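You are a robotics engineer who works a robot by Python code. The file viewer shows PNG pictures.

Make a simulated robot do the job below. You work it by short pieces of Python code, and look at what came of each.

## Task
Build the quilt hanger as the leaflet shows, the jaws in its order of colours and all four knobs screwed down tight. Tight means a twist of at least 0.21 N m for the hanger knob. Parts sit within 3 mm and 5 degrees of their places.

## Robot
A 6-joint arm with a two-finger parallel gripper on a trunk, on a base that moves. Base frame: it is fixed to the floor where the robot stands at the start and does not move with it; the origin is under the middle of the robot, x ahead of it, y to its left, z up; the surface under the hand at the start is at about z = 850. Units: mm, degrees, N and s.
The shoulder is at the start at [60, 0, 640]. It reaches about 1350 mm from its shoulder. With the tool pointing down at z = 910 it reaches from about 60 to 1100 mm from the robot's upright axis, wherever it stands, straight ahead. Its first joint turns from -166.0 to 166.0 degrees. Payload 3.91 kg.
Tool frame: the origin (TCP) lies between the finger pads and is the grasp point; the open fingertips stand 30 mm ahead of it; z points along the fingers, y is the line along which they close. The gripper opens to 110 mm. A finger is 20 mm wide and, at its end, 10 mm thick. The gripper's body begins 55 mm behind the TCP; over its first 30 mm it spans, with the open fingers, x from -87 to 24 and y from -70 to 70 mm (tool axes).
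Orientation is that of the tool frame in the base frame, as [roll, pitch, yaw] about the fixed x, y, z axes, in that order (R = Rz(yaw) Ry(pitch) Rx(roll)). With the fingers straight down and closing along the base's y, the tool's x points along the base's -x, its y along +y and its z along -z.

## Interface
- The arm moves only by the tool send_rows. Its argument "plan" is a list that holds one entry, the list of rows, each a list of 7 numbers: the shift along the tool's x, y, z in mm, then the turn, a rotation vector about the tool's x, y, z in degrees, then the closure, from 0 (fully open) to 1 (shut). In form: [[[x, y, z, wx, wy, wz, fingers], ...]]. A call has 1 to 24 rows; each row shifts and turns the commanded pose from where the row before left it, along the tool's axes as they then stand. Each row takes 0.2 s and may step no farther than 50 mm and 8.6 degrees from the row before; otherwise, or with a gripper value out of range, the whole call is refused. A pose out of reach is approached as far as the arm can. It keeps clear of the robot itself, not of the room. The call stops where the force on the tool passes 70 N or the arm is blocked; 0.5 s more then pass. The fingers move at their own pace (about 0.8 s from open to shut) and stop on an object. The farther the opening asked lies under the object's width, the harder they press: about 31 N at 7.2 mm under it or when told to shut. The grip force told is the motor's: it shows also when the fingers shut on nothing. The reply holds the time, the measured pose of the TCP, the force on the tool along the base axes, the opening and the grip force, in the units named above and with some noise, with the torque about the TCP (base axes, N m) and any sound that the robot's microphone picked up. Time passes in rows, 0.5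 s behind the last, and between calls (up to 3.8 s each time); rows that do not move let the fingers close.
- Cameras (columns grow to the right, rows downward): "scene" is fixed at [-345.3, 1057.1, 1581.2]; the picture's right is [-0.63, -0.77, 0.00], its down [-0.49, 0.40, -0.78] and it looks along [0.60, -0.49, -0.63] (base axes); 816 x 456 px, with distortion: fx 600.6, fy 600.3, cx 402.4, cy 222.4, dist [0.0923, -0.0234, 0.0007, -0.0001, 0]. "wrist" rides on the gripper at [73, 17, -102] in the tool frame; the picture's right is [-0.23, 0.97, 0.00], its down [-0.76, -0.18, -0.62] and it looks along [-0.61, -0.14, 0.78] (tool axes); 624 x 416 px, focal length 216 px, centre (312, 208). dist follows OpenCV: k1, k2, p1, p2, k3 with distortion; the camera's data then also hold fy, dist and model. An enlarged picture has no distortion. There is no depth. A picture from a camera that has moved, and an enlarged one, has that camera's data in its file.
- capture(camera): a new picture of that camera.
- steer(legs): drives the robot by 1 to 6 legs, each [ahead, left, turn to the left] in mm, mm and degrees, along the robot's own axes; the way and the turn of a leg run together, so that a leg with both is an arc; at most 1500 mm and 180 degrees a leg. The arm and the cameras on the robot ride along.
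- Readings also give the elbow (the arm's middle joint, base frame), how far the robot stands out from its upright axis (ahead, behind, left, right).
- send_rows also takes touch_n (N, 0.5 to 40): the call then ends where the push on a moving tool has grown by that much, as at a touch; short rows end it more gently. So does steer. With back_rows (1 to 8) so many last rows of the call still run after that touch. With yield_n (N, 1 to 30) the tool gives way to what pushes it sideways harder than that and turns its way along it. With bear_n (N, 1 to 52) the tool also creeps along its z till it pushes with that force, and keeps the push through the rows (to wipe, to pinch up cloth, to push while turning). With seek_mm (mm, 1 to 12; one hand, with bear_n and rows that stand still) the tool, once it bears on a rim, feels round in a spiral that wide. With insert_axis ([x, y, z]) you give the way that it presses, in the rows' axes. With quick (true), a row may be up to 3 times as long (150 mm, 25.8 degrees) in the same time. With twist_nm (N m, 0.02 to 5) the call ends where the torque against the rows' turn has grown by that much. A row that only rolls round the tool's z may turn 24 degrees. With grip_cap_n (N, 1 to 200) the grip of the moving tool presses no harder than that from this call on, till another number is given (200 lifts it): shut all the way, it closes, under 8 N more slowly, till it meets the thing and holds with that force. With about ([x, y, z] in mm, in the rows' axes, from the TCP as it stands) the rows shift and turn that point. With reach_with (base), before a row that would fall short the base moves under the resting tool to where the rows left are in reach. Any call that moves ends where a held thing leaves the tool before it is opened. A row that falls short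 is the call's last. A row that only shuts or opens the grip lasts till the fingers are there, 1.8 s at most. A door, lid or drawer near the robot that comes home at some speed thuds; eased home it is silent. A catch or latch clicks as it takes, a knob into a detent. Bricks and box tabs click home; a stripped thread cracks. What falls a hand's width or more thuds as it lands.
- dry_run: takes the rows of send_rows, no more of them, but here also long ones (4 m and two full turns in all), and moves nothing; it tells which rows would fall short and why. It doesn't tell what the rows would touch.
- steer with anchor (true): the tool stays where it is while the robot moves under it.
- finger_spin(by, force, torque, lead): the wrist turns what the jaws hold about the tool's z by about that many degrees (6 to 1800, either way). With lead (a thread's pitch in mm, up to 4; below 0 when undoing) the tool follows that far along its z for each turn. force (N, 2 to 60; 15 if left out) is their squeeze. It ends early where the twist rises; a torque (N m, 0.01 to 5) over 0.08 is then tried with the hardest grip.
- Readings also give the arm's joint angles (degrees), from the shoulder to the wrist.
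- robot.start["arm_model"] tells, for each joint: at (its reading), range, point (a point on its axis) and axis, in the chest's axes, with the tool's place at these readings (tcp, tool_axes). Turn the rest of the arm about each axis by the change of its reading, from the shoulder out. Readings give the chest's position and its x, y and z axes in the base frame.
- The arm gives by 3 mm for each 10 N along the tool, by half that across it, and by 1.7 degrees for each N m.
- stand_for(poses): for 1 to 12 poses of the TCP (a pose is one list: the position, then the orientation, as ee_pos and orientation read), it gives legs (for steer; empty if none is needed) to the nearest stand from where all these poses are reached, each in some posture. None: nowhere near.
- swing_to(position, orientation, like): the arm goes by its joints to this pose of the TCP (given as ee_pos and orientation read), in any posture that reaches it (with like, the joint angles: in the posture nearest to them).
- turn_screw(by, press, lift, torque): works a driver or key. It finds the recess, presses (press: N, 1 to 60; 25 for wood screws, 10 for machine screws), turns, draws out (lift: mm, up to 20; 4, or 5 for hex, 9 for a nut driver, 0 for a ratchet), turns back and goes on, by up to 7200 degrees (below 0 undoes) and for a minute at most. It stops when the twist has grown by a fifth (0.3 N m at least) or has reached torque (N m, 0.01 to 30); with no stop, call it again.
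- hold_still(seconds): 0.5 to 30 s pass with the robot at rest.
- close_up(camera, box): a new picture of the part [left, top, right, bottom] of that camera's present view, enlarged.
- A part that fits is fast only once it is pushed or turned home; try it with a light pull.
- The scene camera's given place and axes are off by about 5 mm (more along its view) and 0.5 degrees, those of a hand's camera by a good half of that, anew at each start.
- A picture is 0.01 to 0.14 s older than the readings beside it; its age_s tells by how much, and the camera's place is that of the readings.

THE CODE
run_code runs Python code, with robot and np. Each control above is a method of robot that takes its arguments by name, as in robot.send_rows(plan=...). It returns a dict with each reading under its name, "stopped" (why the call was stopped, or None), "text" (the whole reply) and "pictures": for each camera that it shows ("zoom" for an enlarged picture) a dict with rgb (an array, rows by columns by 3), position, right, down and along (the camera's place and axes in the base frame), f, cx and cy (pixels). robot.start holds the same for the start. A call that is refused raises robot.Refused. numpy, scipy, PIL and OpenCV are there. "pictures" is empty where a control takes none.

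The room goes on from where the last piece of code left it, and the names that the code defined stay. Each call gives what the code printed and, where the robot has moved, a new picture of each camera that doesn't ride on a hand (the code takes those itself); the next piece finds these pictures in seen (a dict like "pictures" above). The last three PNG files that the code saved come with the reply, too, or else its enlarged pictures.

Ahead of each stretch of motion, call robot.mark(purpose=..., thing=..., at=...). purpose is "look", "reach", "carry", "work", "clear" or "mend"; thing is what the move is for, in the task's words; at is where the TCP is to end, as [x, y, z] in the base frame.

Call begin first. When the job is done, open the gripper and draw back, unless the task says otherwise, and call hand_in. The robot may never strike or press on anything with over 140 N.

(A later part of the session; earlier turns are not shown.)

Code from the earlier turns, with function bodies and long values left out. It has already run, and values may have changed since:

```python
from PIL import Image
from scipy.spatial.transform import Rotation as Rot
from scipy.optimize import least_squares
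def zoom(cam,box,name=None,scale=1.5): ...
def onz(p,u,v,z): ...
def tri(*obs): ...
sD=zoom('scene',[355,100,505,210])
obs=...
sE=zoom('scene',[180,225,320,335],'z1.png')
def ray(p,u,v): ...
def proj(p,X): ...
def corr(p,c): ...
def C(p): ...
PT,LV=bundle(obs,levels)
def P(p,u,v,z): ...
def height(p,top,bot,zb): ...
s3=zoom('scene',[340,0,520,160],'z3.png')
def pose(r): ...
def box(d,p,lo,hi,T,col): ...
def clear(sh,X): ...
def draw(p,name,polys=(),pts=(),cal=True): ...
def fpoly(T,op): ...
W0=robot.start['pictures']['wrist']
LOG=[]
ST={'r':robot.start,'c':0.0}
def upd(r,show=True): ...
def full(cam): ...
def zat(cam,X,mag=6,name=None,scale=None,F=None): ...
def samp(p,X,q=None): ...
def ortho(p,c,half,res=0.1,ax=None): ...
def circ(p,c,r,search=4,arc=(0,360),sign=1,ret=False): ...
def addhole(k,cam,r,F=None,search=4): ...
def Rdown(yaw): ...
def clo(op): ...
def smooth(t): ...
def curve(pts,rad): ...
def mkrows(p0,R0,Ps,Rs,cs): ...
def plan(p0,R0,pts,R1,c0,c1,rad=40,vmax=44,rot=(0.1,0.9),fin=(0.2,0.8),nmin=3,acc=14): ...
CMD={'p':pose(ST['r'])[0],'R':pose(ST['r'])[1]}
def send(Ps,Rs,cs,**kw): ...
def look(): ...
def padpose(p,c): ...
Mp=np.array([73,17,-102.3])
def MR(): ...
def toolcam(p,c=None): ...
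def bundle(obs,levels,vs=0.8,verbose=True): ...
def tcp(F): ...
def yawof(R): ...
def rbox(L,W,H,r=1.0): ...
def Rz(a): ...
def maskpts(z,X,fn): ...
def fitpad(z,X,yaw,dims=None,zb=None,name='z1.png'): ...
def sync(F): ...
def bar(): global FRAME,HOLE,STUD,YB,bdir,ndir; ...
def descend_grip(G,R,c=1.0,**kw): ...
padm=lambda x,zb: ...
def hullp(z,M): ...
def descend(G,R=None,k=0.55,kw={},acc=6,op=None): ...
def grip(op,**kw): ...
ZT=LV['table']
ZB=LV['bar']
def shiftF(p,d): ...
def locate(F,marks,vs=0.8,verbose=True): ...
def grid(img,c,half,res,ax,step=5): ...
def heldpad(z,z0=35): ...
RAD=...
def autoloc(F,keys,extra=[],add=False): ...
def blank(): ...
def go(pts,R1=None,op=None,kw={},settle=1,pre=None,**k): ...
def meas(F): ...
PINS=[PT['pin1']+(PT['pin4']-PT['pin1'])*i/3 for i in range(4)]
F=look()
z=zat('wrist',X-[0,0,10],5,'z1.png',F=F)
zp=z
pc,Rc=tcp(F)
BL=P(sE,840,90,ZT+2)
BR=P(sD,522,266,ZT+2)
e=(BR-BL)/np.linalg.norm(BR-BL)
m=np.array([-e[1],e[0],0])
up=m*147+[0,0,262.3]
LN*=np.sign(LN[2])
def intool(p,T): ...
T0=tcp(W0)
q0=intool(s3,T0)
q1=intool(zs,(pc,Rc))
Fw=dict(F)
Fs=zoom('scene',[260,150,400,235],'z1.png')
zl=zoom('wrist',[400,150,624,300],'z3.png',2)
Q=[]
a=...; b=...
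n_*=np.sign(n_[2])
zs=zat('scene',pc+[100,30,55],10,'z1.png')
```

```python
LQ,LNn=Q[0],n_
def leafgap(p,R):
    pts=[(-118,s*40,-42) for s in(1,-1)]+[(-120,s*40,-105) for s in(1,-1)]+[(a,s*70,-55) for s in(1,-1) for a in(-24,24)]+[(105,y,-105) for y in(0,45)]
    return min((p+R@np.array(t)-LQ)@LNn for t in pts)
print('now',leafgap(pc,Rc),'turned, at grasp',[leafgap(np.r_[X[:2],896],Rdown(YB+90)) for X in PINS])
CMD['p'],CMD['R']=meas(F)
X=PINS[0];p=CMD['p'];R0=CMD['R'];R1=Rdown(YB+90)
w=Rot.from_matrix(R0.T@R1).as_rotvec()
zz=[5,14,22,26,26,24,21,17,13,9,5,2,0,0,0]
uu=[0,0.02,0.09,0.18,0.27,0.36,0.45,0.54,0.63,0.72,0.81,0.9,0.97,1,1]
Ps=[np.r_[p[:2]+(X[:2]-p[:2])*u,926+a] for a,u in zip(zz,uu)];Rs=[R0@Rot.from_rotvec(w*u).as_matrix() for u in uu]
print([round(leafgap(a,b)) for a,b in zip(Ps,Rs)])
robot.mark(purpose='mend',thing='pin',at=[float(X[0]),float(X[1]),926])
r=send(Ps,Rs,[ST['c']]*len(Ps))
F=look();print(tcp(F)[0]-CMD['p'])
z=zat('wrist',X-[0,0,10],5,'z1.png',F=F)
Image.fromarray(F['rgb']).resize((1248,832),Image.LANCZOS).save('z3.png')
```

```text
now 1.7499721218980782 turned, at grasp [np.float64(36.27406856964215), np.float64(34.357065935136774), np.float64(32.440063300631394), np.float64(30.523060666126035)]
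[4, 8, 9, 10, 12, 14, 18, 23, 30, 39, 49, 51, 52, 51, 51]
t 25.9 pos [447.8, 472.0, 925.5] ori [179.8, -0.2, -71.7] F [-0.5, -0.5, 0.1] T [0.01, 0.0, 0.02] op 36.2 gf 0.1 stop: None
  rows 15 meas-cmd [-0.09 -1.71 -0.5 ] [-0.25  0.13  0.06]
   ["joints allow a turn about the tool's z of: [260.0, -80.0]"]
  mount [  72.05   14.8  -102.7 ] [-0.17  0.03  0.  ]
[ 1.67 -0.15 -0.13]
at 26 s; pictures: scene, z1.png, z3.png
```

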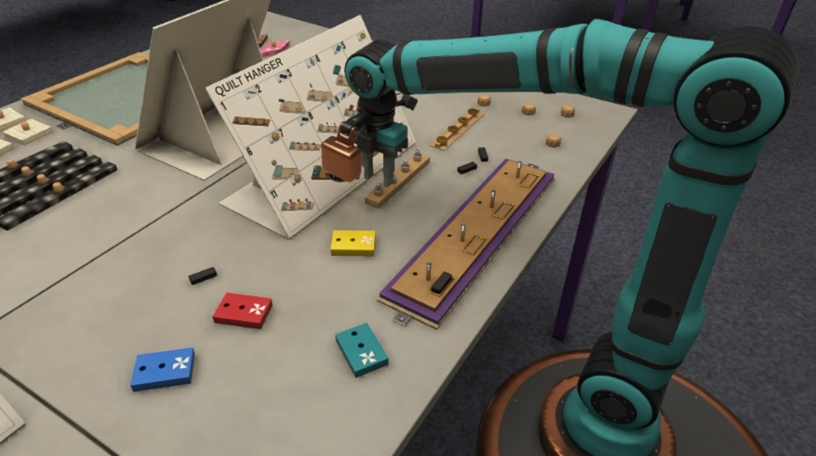

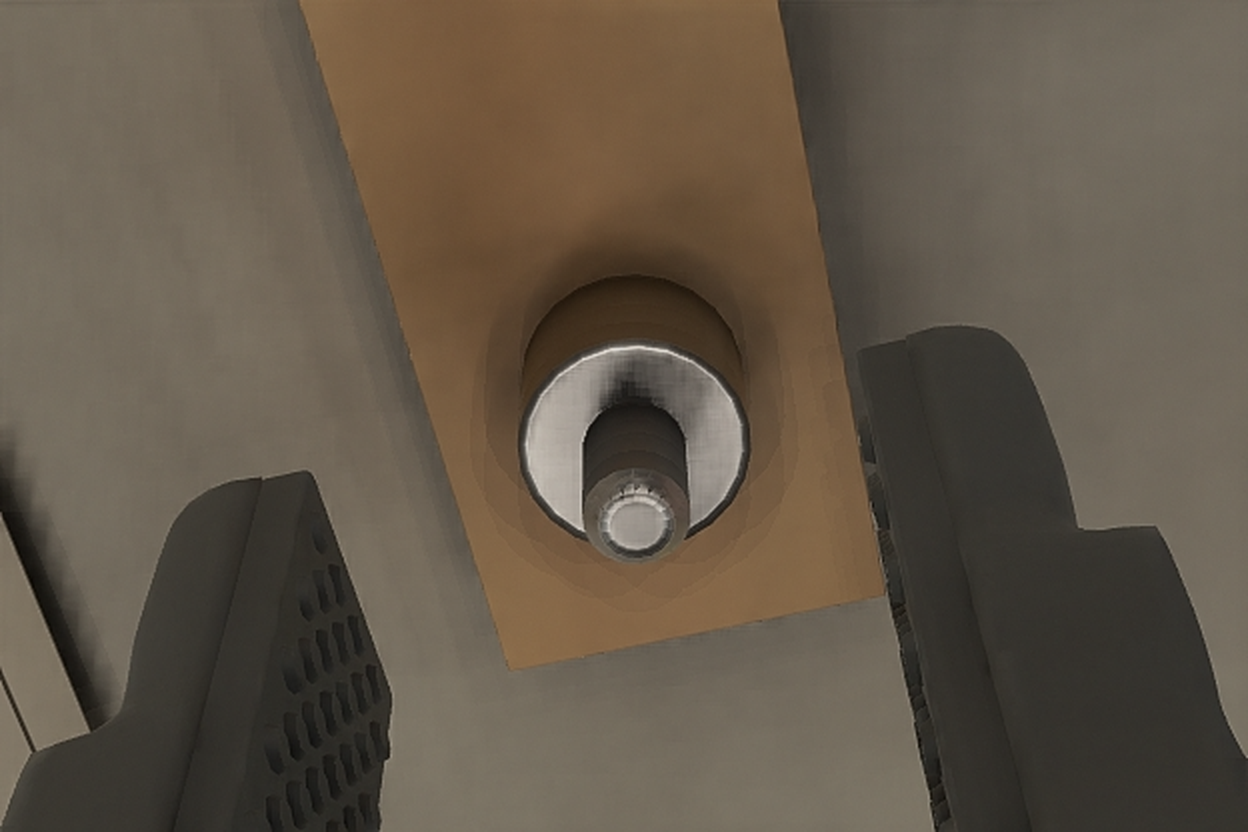

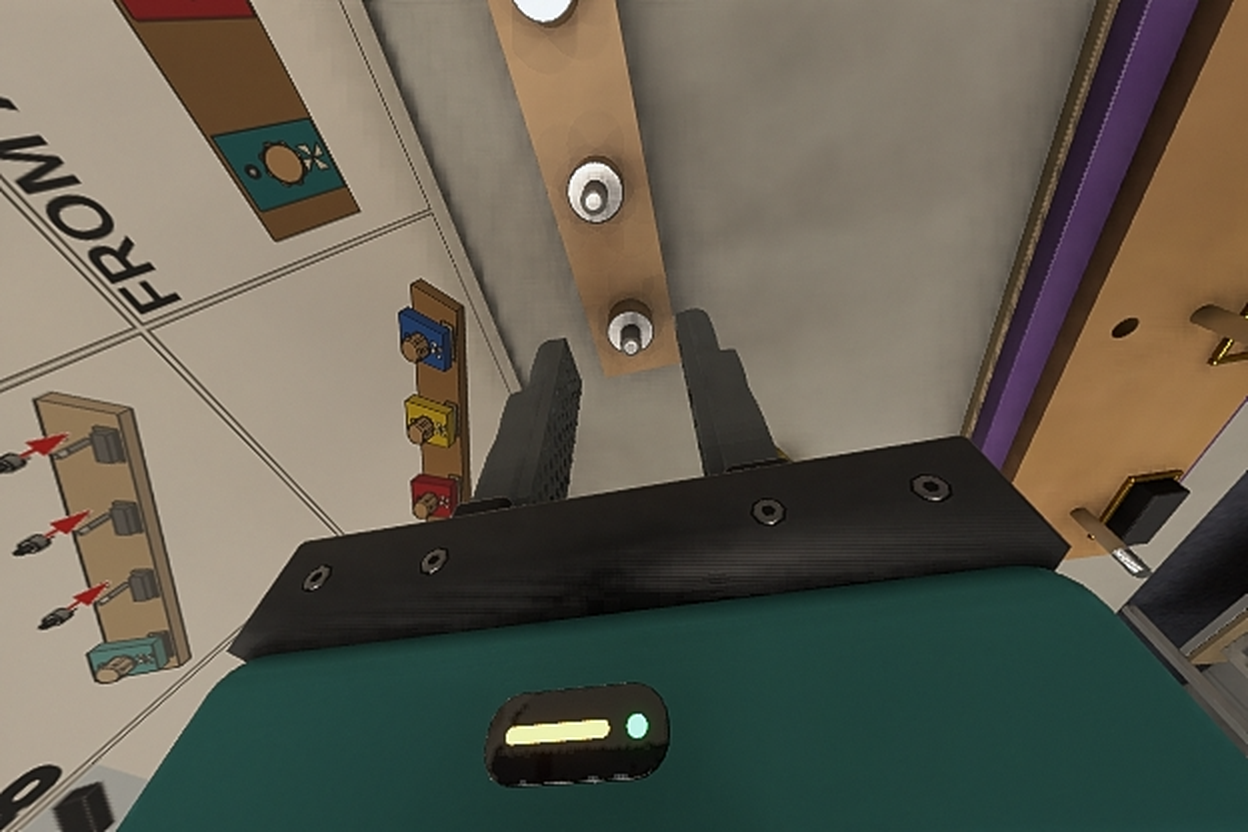

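```python
def ring(c,r,n=60): 
    t=np.linspace(0,2*np.pi,n);return np.array(c)+r*np.c_[np.cos(t),np.sin(t),0*t]
ZR=PT['rackc'][2]
for zz_,px in((zp,(658,482)),(z,(635,523))):
    top=P(zz_,*px,LV['pin']);a0=np.degrees(np.arctan2(*(zz_['position']-top)[1::-1]))
    cb=circ(zz_,np.r_[top[:2],ZR],8.9,1.5,arc=(a0-65,a0+65),sign=0)
    print('top',top,'bottom',cb)
    for h in (10.5,11,11.5): print(h,circ(zz_,np.r_[top[:2],ZR+h],8.9,1.2,arc=(a0-140,a0+140),sign=0))
draw(z,'z1.png',[(ring(np.r_[top[:2],ZR+h],rr),'red') for h,rr in((0,8.9),(11.2,8.9),(11.2,3.95),(LV['pin']-ZR,2.3))])
print(tcp(F)[0],CMD['p'])
```

```text
top [447.58 475.89 887.39] bottom (array([447.21, 475.79, 864.7 ]), np.float64(9.000735356857813), 0.020110283522554617)
10.5 (array([447.73, 475.9 , 875.2 ]), np.float64(8.459226204368603), 0.04425099688525602)
11 (array([447.49, 475.87, 875.7 ]), np.float64(8.436064298813172), 0.041786130362206464)
11.5 (array([447.24, 475.85, 876.2 ]), np.float64(8.404509795846284), 0.04207129852818969)
top [447.28 476.89 887.39] bottom (array([447.21, 476.43, 864.7 ]), np.float64(8.94631514305895), 0.03571417014855349)
10.5 (array([447.18, 477.01, 875.2 ]), np.float64(8.426558041265645), 0.03706138749980603)
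11 (array([447.21, 476.76, 875.7 ]), np.float64(8.40134519562148), 0.03316027347202333)
11.5 (array([447.24, 476.5 , 876.2 ]), np.float64(8.374415940959071), 0.03483652424196748)
[449.56 473.56 925.87] [447.89 473.71 926.  ]
at 26 s; pictures: z1.png
```

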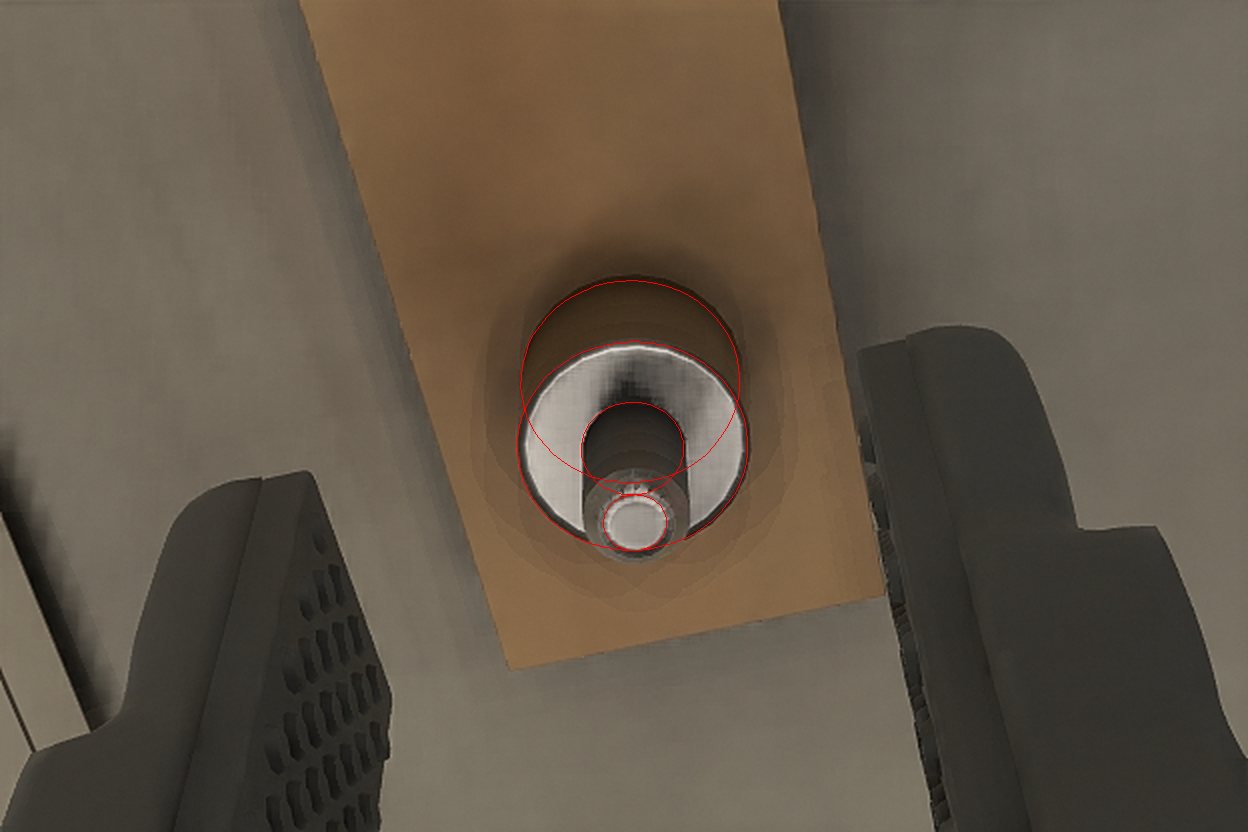

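```python
def findpin(z,X):
    a0=np.degrees(np.arctan2(*(z['position']-X)[1::-1]))
    c,rr,e=circ(z,np.r_[X[:2],ZR+11.5],8.4,5,arc=(a0-140,a0+140),sign=-1)
    cb=circ(z,np.r_[c[:2],ZR],8.95,0.8,arc=(a0-65,a0+65),sign=0)
    print('pin',c,rr,e,cb);return c
c=findpin(z,X)
sync(F);G=np.r_[c[:2],ZR+32]
robot.mark(purpose='reach',thing='pin',at=list(map(float,G)))
r=descend(G,Rdown(YB+90),kw=dict(touch_n=4))
F=look();print(tcp(F)[0]-CMD['p'])
z=zat('wrist',c,5,'z1.png',F=F);c2=findpin(z,c);print('pin in tool',tcp(F)[1].T@(c2-tcp(F)[0]))
if r['stopped'] is None:
    r=grip(11);F=look();z=zat('wrist',c,5,'z2.png',F=F)
```

```text
pin [447.24 476.5  876.2 ] 8.37200721833018 0.03590982041535451 (array([447.2 , 476.44, 864.7 ]), np.float64(8.950960980645219), 0.03339051540299298)
t 28.3 pos [446.7, 475.5, 896.5] ori [-179.9, 0.0, -71.8] F [-0.3, -0.1, -0.5] T [0.02, -0.03, -0.03] op 36.2 gf 0.0 stop: None
  rows 5 meas-cmd [-0.54 -1.   -0.2 ] [ 0.03 -0.09 -0.04]
   ["joints allow a turn about the tool's z of: [260.0, -80.0]"]
  mount [  74.07   16.91 -102.93] [-0.12 -0.01 -0.05]
[-0.14 -1.94  0.47]
pin [447.02 474.83 876.2 ] 8.370243759075775 0.03081903099214056 (array([447.  , 474.72, 864.7 ]), np.float64(8.952640746812381), 0.03311913737265204)
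pin in tool [-0.27  0.05 20.97]
t 29.1 pos [446.9, 475.3, 896.4] ori [-179.9, 0.0, -71.8] F [0.9, -0.9, 0.3] T [0.0, 0.0, 0.0] op 16.6 gf 21.9 stop: None
  rows 1 meas-cmd [-0.34 -1.2  -0.3 ] [ 0.03 -0.09 -0.04]
   ['mean force: [0.02, -0.17, -0.23]', "joints allow a turn about the tool's z of: [260.0, -80.0]"]
  mount [  74.     16.78 -103.03] [-0.19  0.01 -0.04]
at 29 s; pictures: scene, z1.png, z2.png
```

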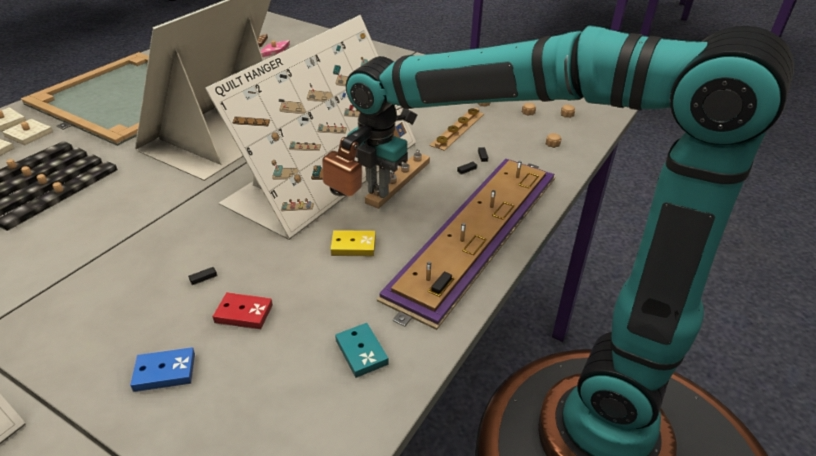

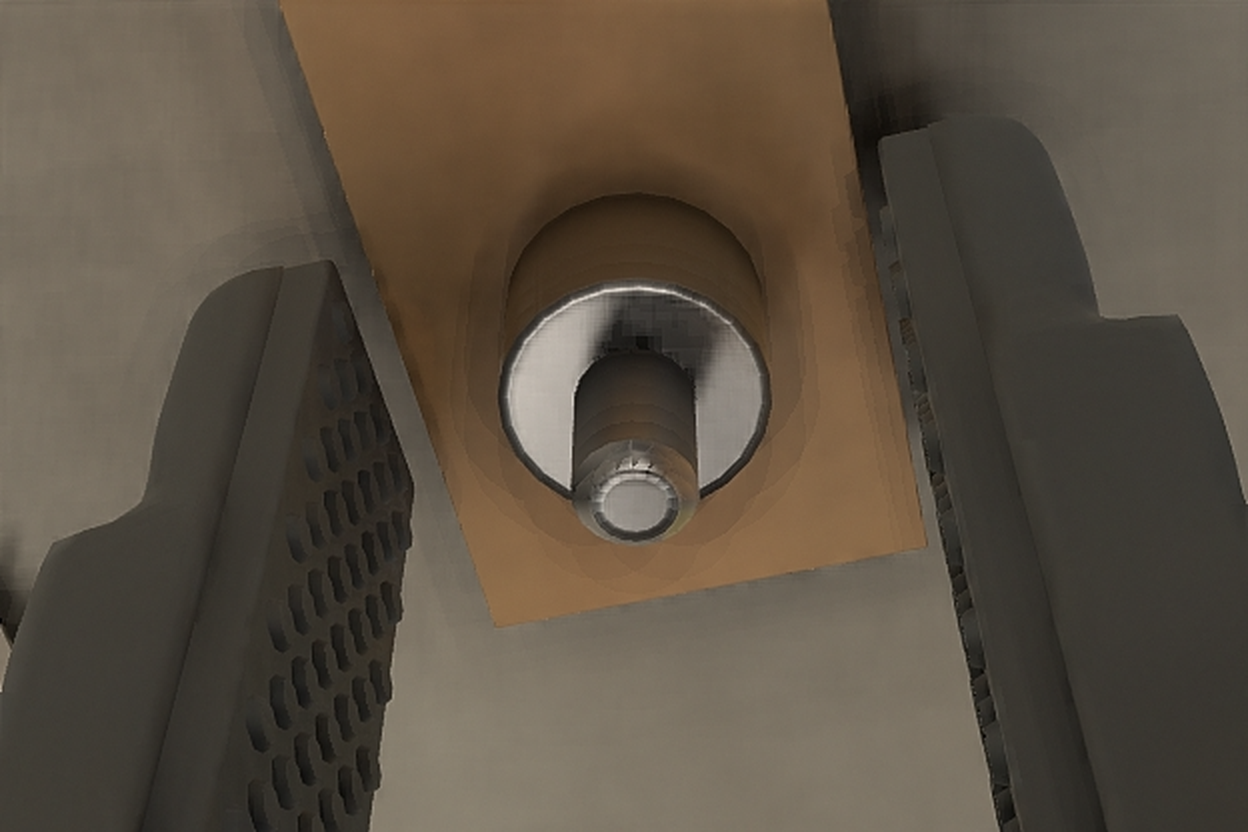

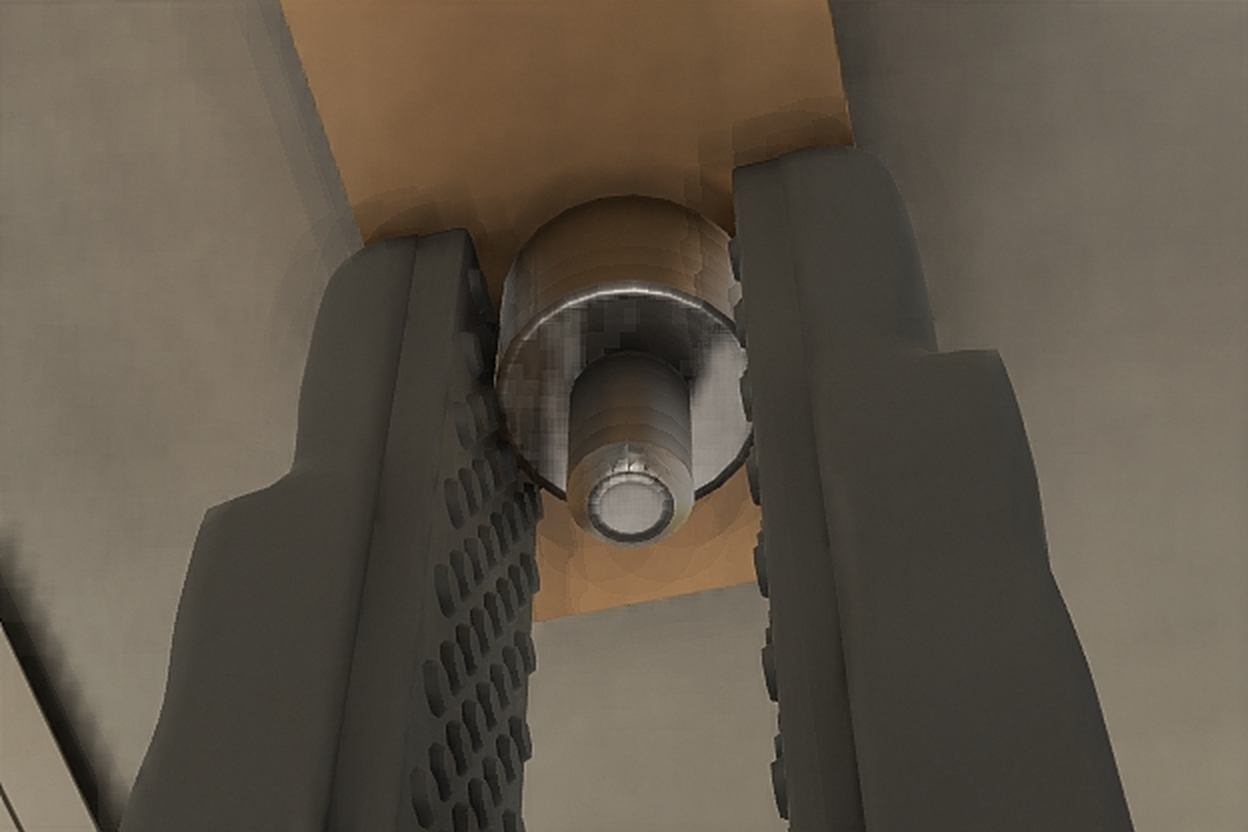

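```python
zpin0=z
def go(pts,R1=None,op=None,kw={},settle=1,check=True,**k):
    R1=CMD['R'] if R1 is None else R1
    Ps,Rs,cs=plan(CMD['p'],CMD['R'],pts,R1,ST['c'],ST['c'] if op is None else clo(op),**k)
    Ps=list(Ps)+[Ps[-1]]*settle;Rs=list(Rs)+[Rs[-1]]*settle;cs=list(cs)+[cs[-1]]*settle
    g=min(leafgap2(a,b) for a,b in zip(Ps,Rs));print('  leaflet gap',round(g))
    assert g>15 or not check
    return send(Ps,Rs,cs,**kw)
LE=(Q[1]-Q[0])/np.linalg.norm(Q[1]-Q[0]);LU=np.cross(LNn,LE);LU*=np.sign(LU[2])
_hp=np.array([(a,s,b) for a in(-118,-80) for s in(-40,0,40) for b in(-42,-105)]+[(a,s,b) for s in(-70,0,70) for a in(-24,24) for b in(-55,-110)]+[(105,y,-105) for y in(0,45)]+[(0,s,30) for s in(-45,45)])
def leafgap2(p,R):
    d=p+_hp@R.T-LQ;a,b,c=d@LE,d@LU,d@LNn
    da=np.maximum(np.maximum(-15-a,a-412),0);db=np.maximum(np.maximum(-15-b,b-290),0)
    return np.sqrt(da**2+db**2+np.maximum(c,0)**2).min()
T=np.r_[HOLE[0][:2],ZB+32.5]
robot.mark(purpose='carry',thing='pin',at=list(map(float,T)))
p=CMD['p']
r=go([np.r_[p[:2],958],np.r_[T[:2],958],T+[0,0,25.5]],Rdown(YB),rad=[(40,50),(40,18)],rot=(0.25,0.92),acc=8)
F=look();print(tcp(F)[0]-CMD['p'])
z=zat('wrist',HOLE[0]+[0,0,18],5,'z1.png',F=F)
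zs=zat('scene',HOLE[0]+[0,0,15],10,'z2.png')
```

```text
leaflet gap 18
t 33.5 pos [215.3, 570.1, 931.1] ori [179.8, -0.2, -161.6] F [-0.5, -0.6, -1.3] T [0.0, -0.01, 0.03] op 16.6 gf 22.3 stop: None
  rows 21 meas-cmd [-0.79 -1.58  1.28] [0.13 0.25 0.16]
   ["joints allow a turn about the tool's z of: [140.0, -200.0]"]
  mount [  74.84   16.91 -102.38] [-0.17 -0.05 -0.03]
[-2.42 -2.16  1.43]
at 34 s; pictures: scene, z1.png, z2.png
```

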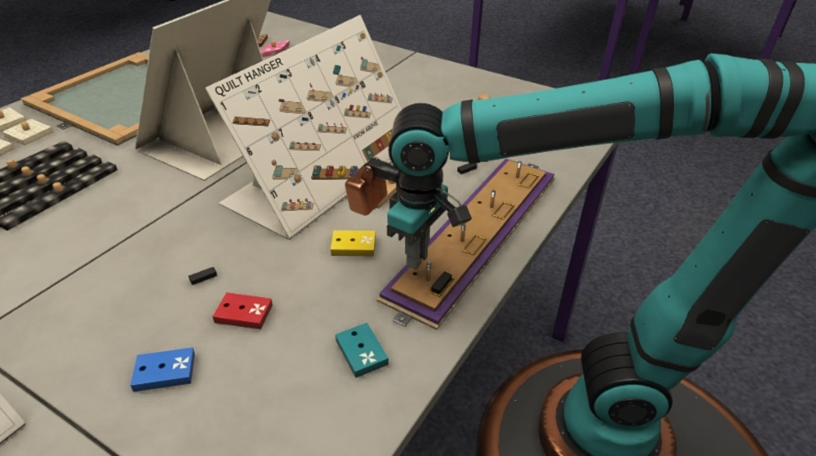

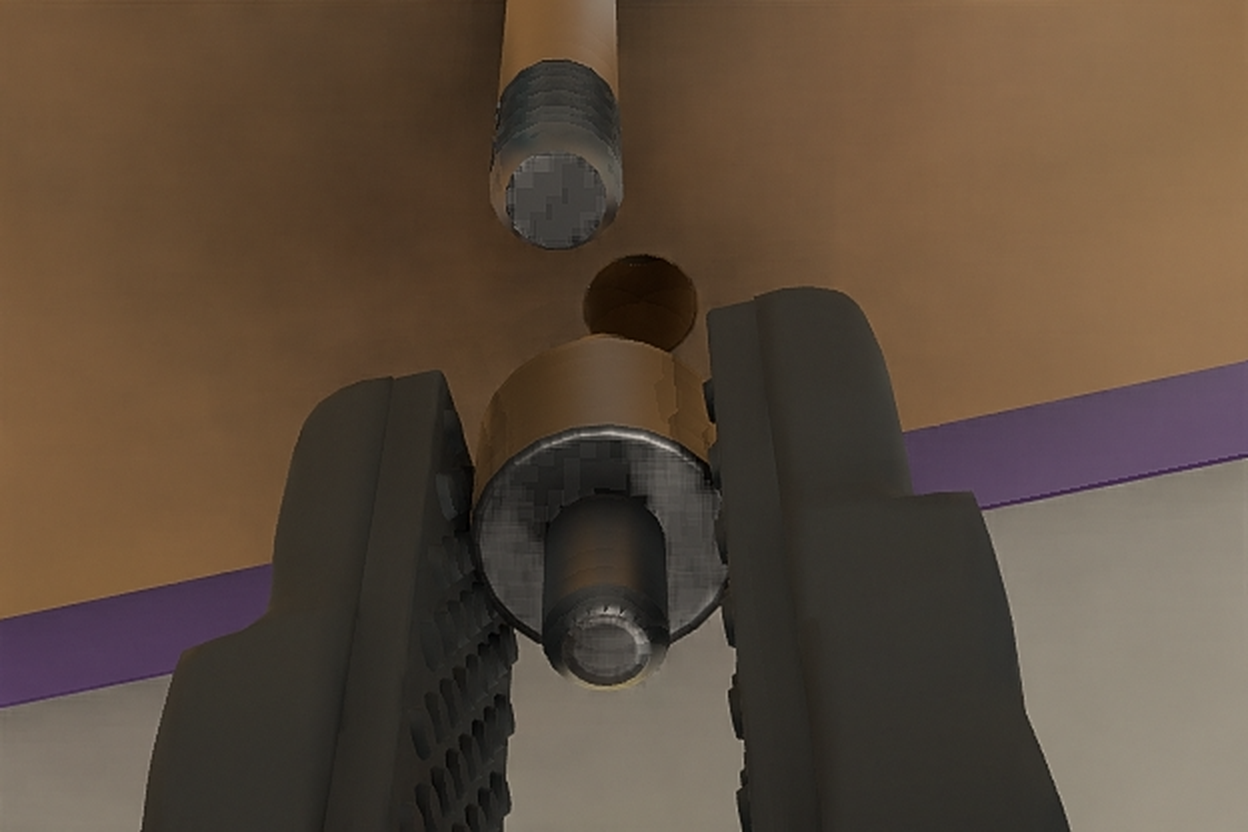

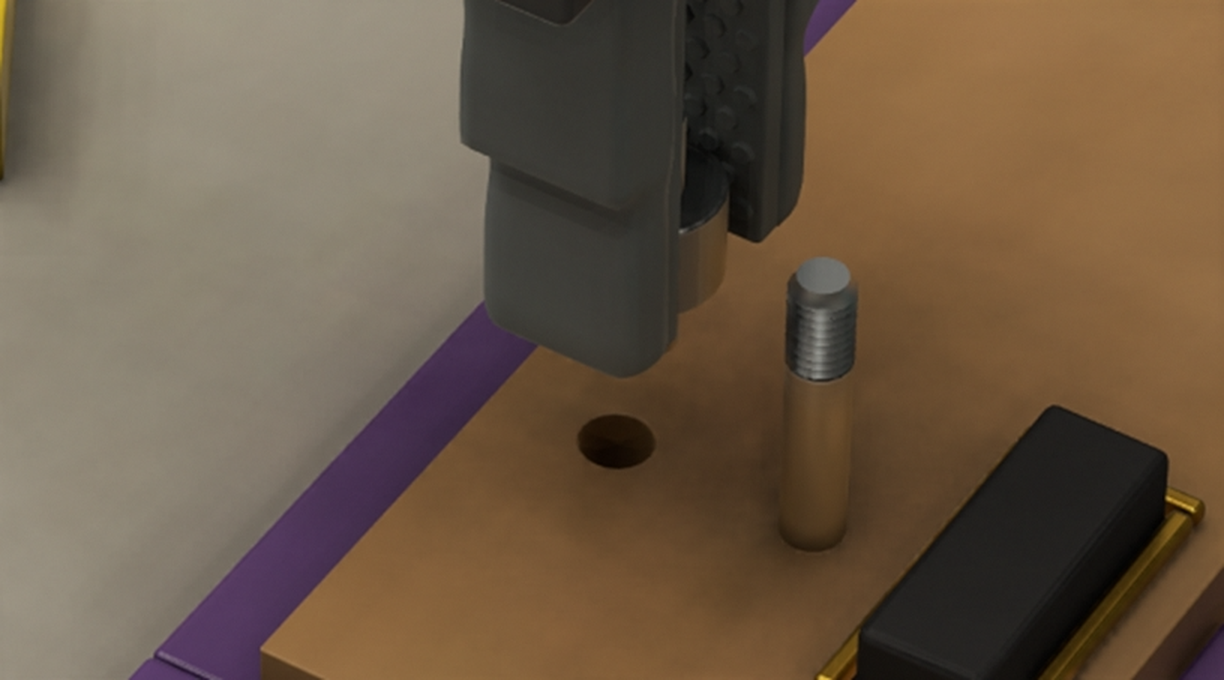

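```python
FL=np.diag([1.,-1,-1])
def flipcam(p):
    q=dict(p);q['position']=FL@Mp;q['right'],q['down'],q['along']=(FL@MR()).T;return q
def heldpin(z,h=21.0):
    q=flipcam(z);a0=np.degrees(np.arctan2(-17,73))
    ct=circ(q,[0,0,-h],8.4,2,arc=(a0-55,a0+55),sign=0)
    cb=circ(q,[0,0,-h-11.5],8.95,2,arc=(a0-50,a0+50),sign=0)
    tp=circ(q,[0,0,-h+11.4],3.6,1.5,arc=(a0+120,a0+240),sign=0)
    for n,c in(('collar top',ct),('collar bottom',cb),('tip',tp)): print('   ',n,FL@c[0],round(c[1],2),round(c[2],3))
    draw(q,'z1.png',[(ring(c[0],c[1]),'red') for c in(ct,cb,tp)])
heldpin(zpin0);heldpin(z)
def locate6(F,marks,vs=1.0,vr=0.1):
    def cam(p,x):
        q=C(p);Rr=Rot.from_rotvec(np.radians(x[3:])).as_matrix();q['position']=q['position']+x[:3]
        for k in('right','down','along'): q[k]=Rr@q[k]
        return q
    def f(x): return np.r_[np.concatenate([(proj(cam(p,x),X)-uv)/1.5 for p,X,uv in marks]),x[:3]/vs,x[3:]/vr]
    s=least_squares(f,np.zeros(6),loss='soft_l1');print('  locate',s.x,'res',(s.fun[:-6]*1.5).round(1))
    p,R=tcp(F);Rr=Rot.from_rotvec(np.radians(s.x[3:])).as_matrix();o=C(F)['position']
    return o+s.x[:3]+Rr@(p-o),Rr@R
for i in range(1,5): RAD['stud%dtop'%i]=2.9
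def autoloc(F,keys,extra=[],add=False):
    mk=list(extra)
    for k in keys:
        arc=(0,360)
        if isinstance(k,tuple): k,arc=k
        u,v=proj(C(F),PT[k])
        if not(8<u<616 and 8<v<408) or (PT[k]-F['position'])@F['along']<20: continue
        z=zat('wrist',PT[k],F=F)
        if arc!=(0,360): a0=np.degrees(np.arctan2(*(z['position']-PT[k])[1::-1]));arc=(a0+arc[0],a0+arc[1])
        c,rr,e=circ(z,PT[k],RAD[k],3.2,arc=arc,sign=0 if k.startswith('stud') else 1)
        ok=e<0.09 and abs(rr-RAD[k])<0.17;print('   ',k,(c-PT[k])[:2],round(rr,2),round(e,3),ok)
        if ok:
            mk.append((z,PT[k],proj(C(z),c)))
            if add: obs.setdefault(k,[]).append((z,*proj(C(z),c)))
    return locate6(F,mk)
pc,Rc=autoloc(F,[('hole1',(-105,105)),'stud1top','hole2','hole3','hole4','tealmid','tealend'],add=True)
print(pc,yawof(Rc),Rc[:,2]*57.3,'hole in tool',Rc.T@(PT['hole1']-pc))
```

```text
collar top [-3.82 -0.71 21.  ] 11.29 0.125
    collar bottom [-0.49 -0.13 32.5 ] 8.99 0.036
    tip [-1.03 -0.34  9.6 ] 2.09 0.016
    collar top [-3.56 -0.82 21.  ] 11.02 0.107
    collar bottom [ 0.   -0.07 32.5 ] 8.51 0.045
    tip [-1.29 -0.36  9.6 ] 2.62 0.004
    hole1 [-0.46  1.21] 4.58 0.039 True
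    stud1top [-0.57  1.03] 2.98 0.099 False
    hole2 [-0.43  0.93] 4.49 0.005 True
    hole3 [-0.28  0.81] 4.46 0.033 True
    tealmid [-1.04  1.77] 4.91 0.039 True
    tealend [-0.89  1.83] 4.92 0.04 True
  locate [ 0.8  -0.91 -0.57 -0.05 -0.02 -0.07] res [-0.1 -1.9 -0.1  0.4  0.1  0.2  0.3  0.7 -0.3 -0.1]
[214.51 568.42 930.7 ] 198.36373857426776 [ -0.18   0.09 -57.3 ] hole in tool [-2.67  2.44 58.83]
at 34 s; pictures: z1.png
```

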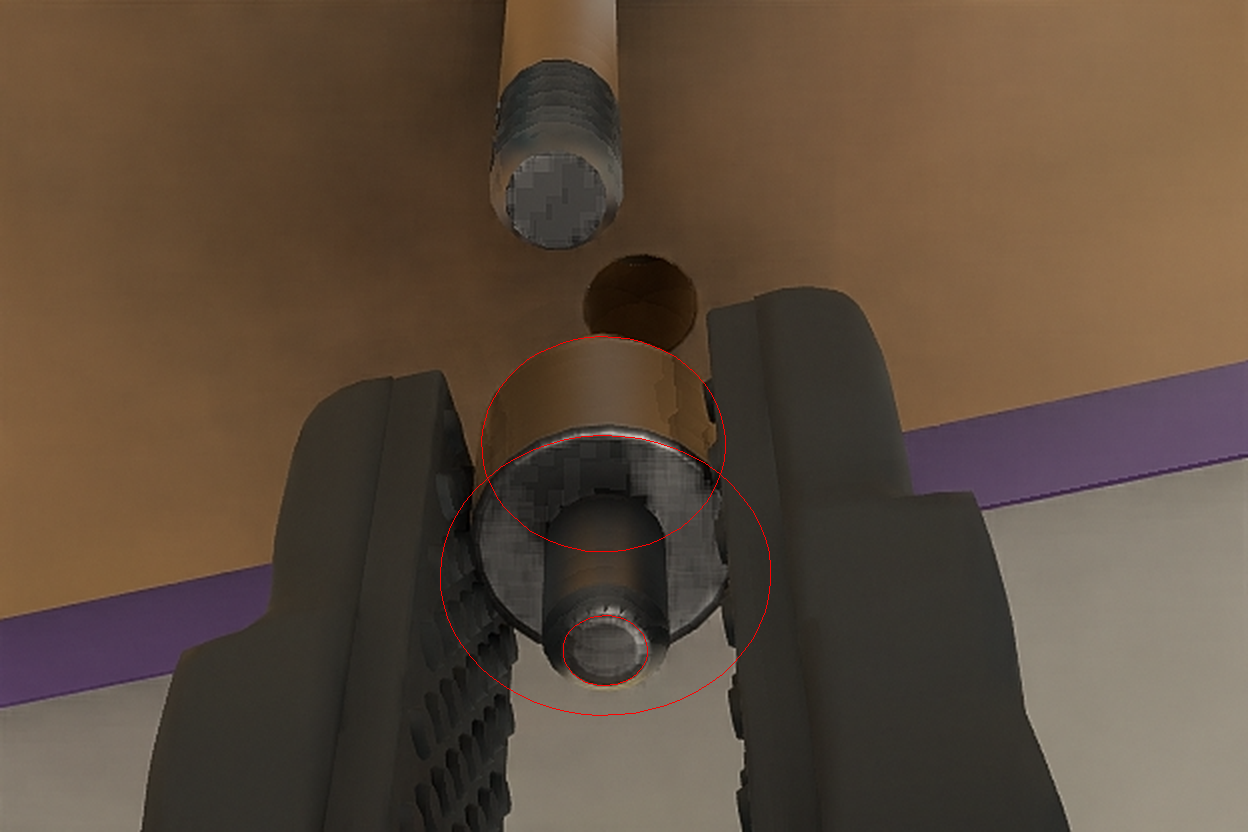

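```python
def keepR(Rc,yaw=None):
    return Rc if yaw is None else Rz(((yaw-yawof(Rc)+180)%360)-180)@Rc
def insert(T,R,zalign,touch=8,over=1.5,step=4.5):
    """shift over T while sinking to zalign, then straight down"""
    p=CMD['p'];n=max(2,int(np.ceil((p[2]-zalign)/step)));u=smooth(np.arange(1,n+1)/n*1.25)
    w=Rot.from_matrix(CMD['R'].T@R).as_rotvec()
    Ps=[np.r_[p[:2]+(T[:2]-p[:2])*a,p[2]+(zalign-p[2])*(k+1)/n] for k,a in enumerate(u)];Rs=[CMD['R']@Rot.from_rotvec(w*a).as_matrix() for a in u]
    zend=T[2]-over;m=int(np.ceil((zalign-zend)/3.0))
    for k in range(m): Ps.append(np.r_[T[:2],zalign+(zend-zalign)*(k+1)/m]);Rs.append(R)
    return send(Ps,Rs,[ST['c']]*len(Ps),touch_n=touch)
CMD['p'],CMD['R']=pc,Rc
T=PT['hole1']-Rc@np.array([-0.4,-0.15,44]);T[2]=ZB+32.5
robot.mark(purpose='carry',thing='pin',at=list(map(float,T)))
r=insert(T,Rc,ZB+46)
F=look();print(tcp(F)[0]-CMD['p'],meas(F)[0][2]-ZB)
z=zat('wrist',HOLE[0]+[0,0,10],5,'z1.png',F=F)
zs=zat('scene',HOLE[0]+[0,0,15],10,'z2.png')
```

```text
t 35.3 pos [216.2, 572.7, 914.4] ori [179.8, -0.2, -161.4] F [0.2, -0.5, -0.6] T [-0.04, -0.01, 0.0] op 16.6 gf 22.2 stop: stopped in row 7: the force on the tool changed by as much as was asked; the commanded pose now lies on the row's line, as far along as the tool got
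  rows 8 meas-cmd [ 0.4   1.08 11.58] [0.03 0.07 0.24]
   ["joints allow a turn about the tool's z of: [140.0, -200.0]", "stopped in row 7: the force on the tool changed by as much as was asked; the commanded pose now lies on the row's line, as far along as the tool got"]
  mount [  73.36   17.65 -102.88] [-0.18 -0.12  0.06]
[ 0.06  1.61 12.31] 43.0556779421122
at 35 s; pictures: scene, z1.png, z2.png
```

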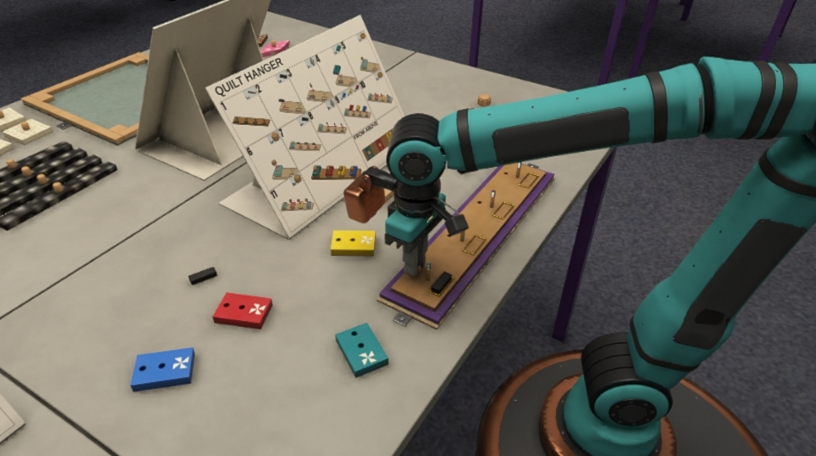

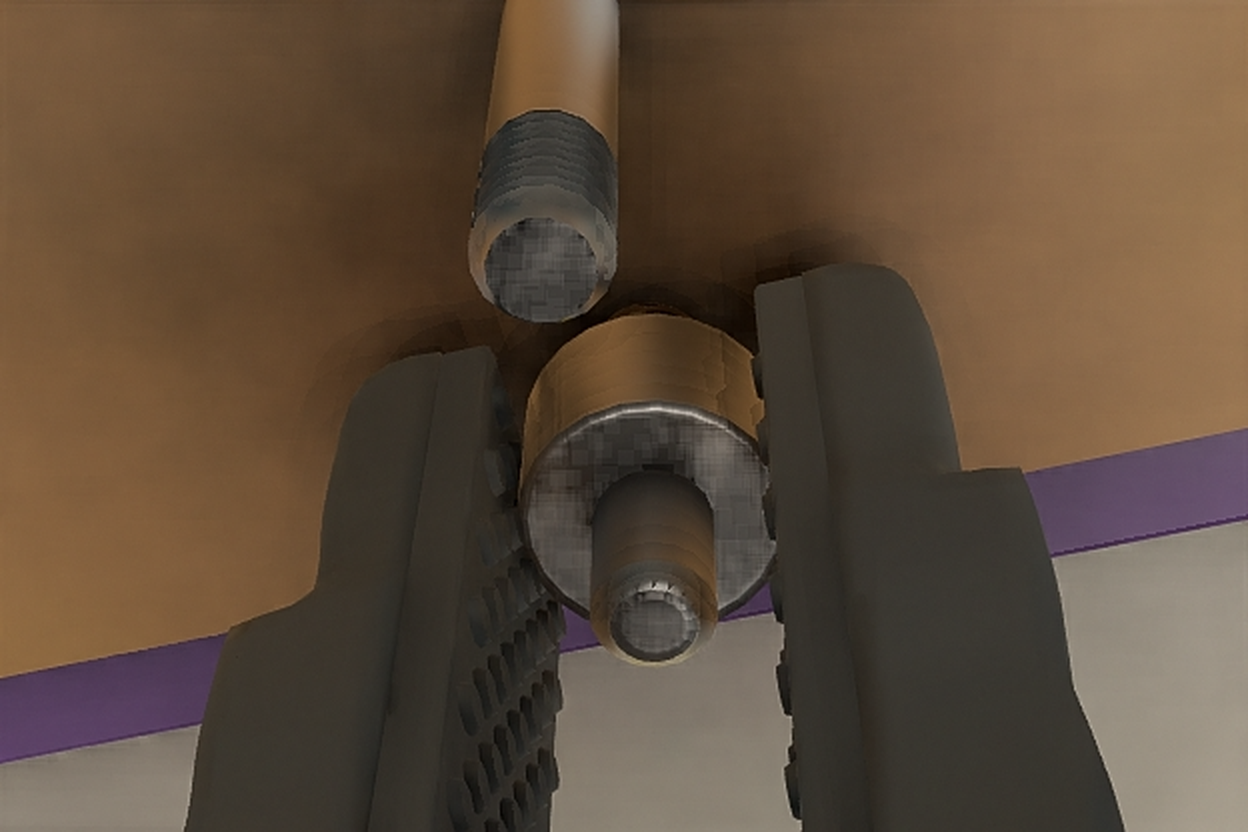

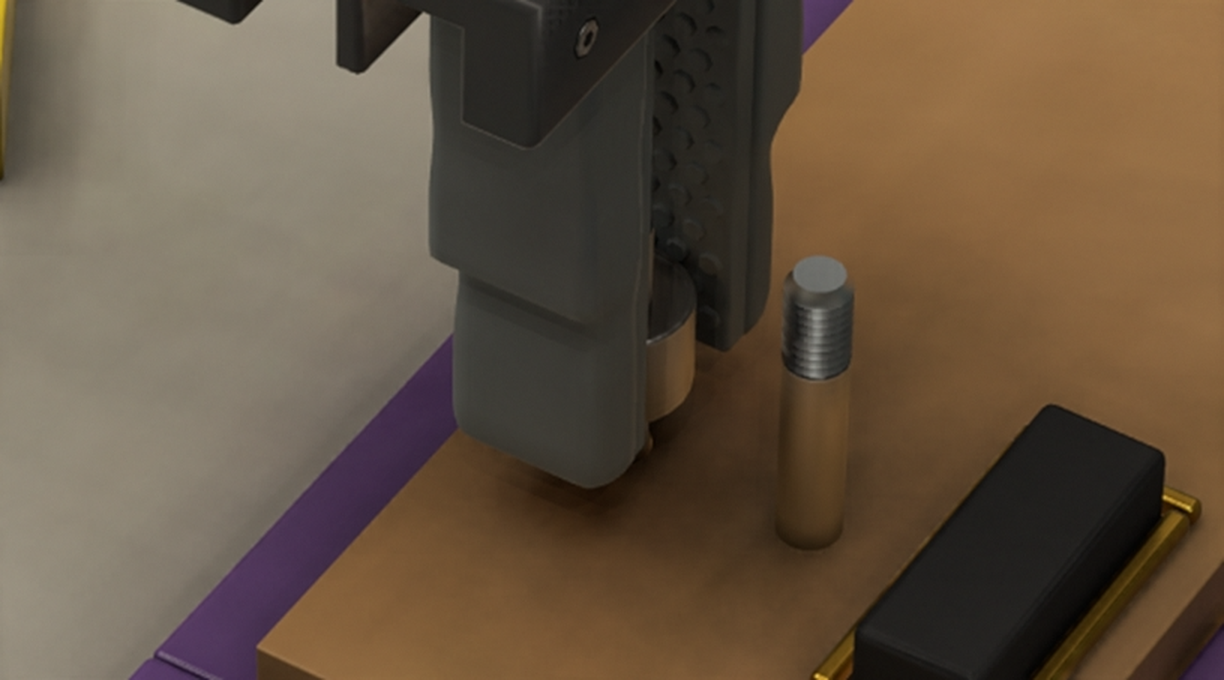

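```python
RAD['stud1top']=RAD['stud2top']=RAD['stud3top']=RAD['stud4top']=2.97
zs2=zs
def scenestud(i,F=None,name=None):
    z=zat('scene',PT['stud%dtop'%i],10,name,F=F);c,rr,e=circ(z,PT['stud%dtop'%i],2.97,2,sign=0);return c,rr,e
Fs=full('scene')
for k in ['hole2','hole3','hole4']:
    zz_=zat('scene',PT[k],10,F=Fs);c,rr,e=circ(zz_,PT[k],4.42,2);print(k,c-PT[k],rr,e)
print(scenestud(1,Fs)[0]-PT['stud1top'])
pc,Rc=autoloc(F,['stud1top','hole2','hole3','hole4','tealmid','tealend'])
print(pc-T,yawof(Rc),Rc[:,2]*57.3,'hole in tool',Rc.T@(PT['hole1']-pc))
q=flipcam(z);st=circ(q,FL@Rc.T@(PT['stud1top']-pc),2.97,1.5,sign=0);print('stud in tool',FL@st[0],st[1:],'->hole',FL@st[0]+Rc.T@(PT['hole1']-PT['stud1top']))
heldpin(z)
```

```text
hole2 [ 0.46 -0.09  0.  ] 4.45178609579589 0.040142253534632744
hole3 [ 0.27 -0.08  0.  ] 4.426634860201832 0.03256269080534446
hole4 [-0.01 -0.01  0.  ] 4.396073233051512 0.04062160700397266
[ 0.89 -0.16  0.  ]
    stud1top [0.62 2.09] 3.49 0.295 False
    hole2 [0.24 1.98] 4.46 0.029 True
    hole3 [0.2  2.52] 4.44 0.036 True
    tealmid [-0.46  1.22] 4.89 0.037 True
    tealend [-0.43  1.35] 4.89 0.041 True
  locate [-0.07 -1.34  0.28 -0.03 -0.   -0.17] res [-0.3 -1.5  0.1  0.8  0.2  0.7 -0.1 -0.3]
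[ 0.01 -0.   11.09] 198.38950098546798 [ -0.14   0.15 -57.3 ] hole in tool [-0.34 -0.17 43.55]
stud in tool [25.47 -0.1   4.74] (np.float64(2.984685324692314), 0.08350610174629791) ->hole [-0.74 -0.31 43.55]
    collar top [-0.72 -0.23 21.  ] 8.46 0.05
    collar bottom [-0.55 -0.13 32.5 ] 9.0 0.009
    tip [-1.31 -0.36  9.6 ] 2.62 0.003
at 35 s; pictures: z1.png
```

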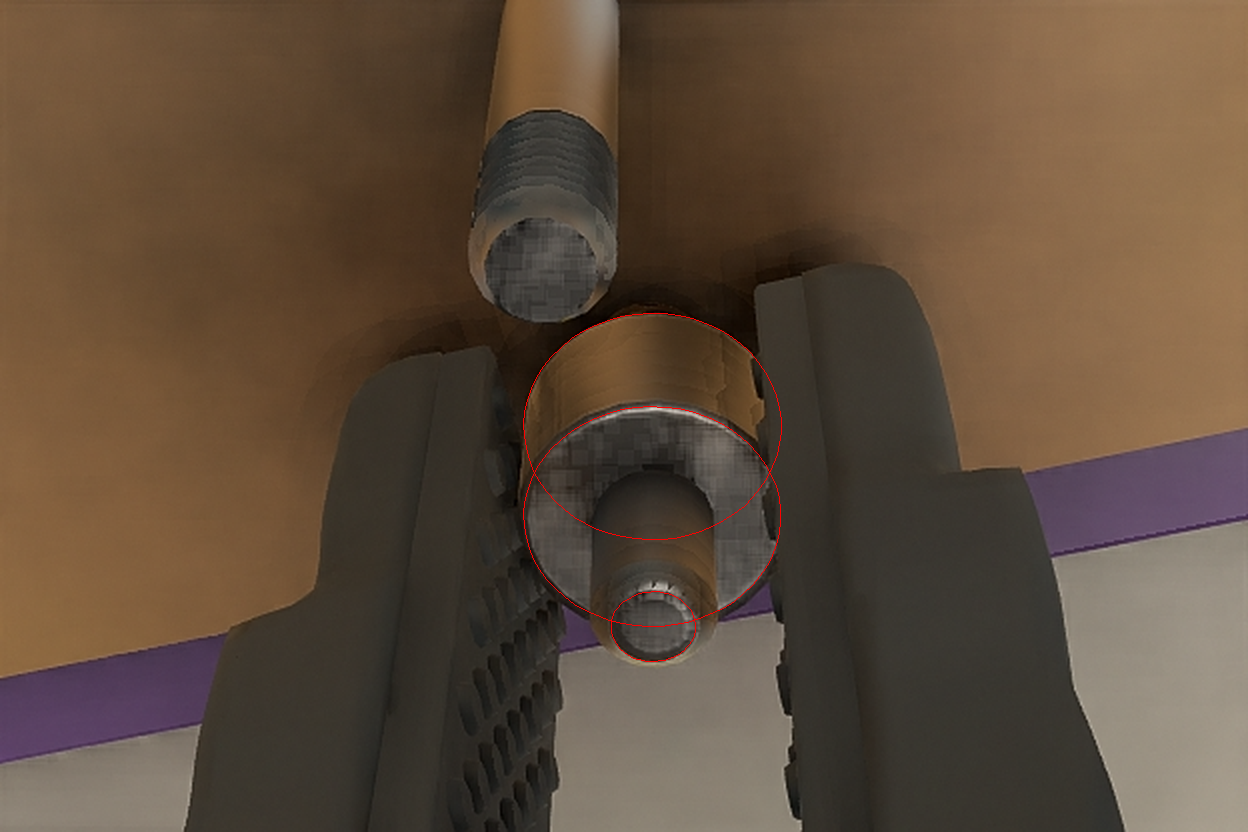

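```python
CMD['p'],CMD['R']=pc,Rc
robot.mark(purpose='work',thing='pin',at=[float(pc[0]),float(pc[1]),float(ZB+32.5)])
Ps=[pc-[0,0,a] for a in(2,4.5,7,9.5,12,14,16)]
r=send(Ps,[Rc]*len(Ps),[ST['c']]*len(Ps),touch_n=14)
F=look();print(tcp(F)[0]-CMD['p'],meas(F)[0][2]-ZB)
z=zat('wrist',HOLE[0]+[0,0,10],5,'z1.png',F=F)
zs=zat('scene',HOLE[0]+[0,0,15],10,'z2.png');heldpin(z)
```

```text
t 37.7 pos [216.1, 571.6, 903.4] ori [-179.9, -0.2, -162.1] F [-4.1, -1.1, -0.3] T [-0.02, 0.13, -0.02] op 16.6 gf 22.4 stop: stopped in row 7: the force on the tool changed by as much as was asked; the commanded pose now lies on the row's line, as far along as the tool got
  rows 7 meas-cmd [ 0.28 -0.02  3.98] [-0.3   0.02 -0.49]
   ["joints allow a turn about the tool's z of: [140.0, -200.0]", "stopped in row 7: the force on the tool changed by as much as was asked; the commanded pose now lies on the row's line, as far along as the tool got"]
  mount [  73.3    18.02 -103.48] [-0.34 -0.24  0.  ]
[-0.02  1.28  5.4 ] 32.49354001465031
    collar top [-1.49 -0.7  21.  ] 9.24 0.147
    collar bottom [ 0.27  0.51 32.5 ] 7.97 0.113
    tip [-1.03  0.27  9.6 ] 3.3 0.032
at 38 s; pictures: scene, z2.png, z1.png
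```

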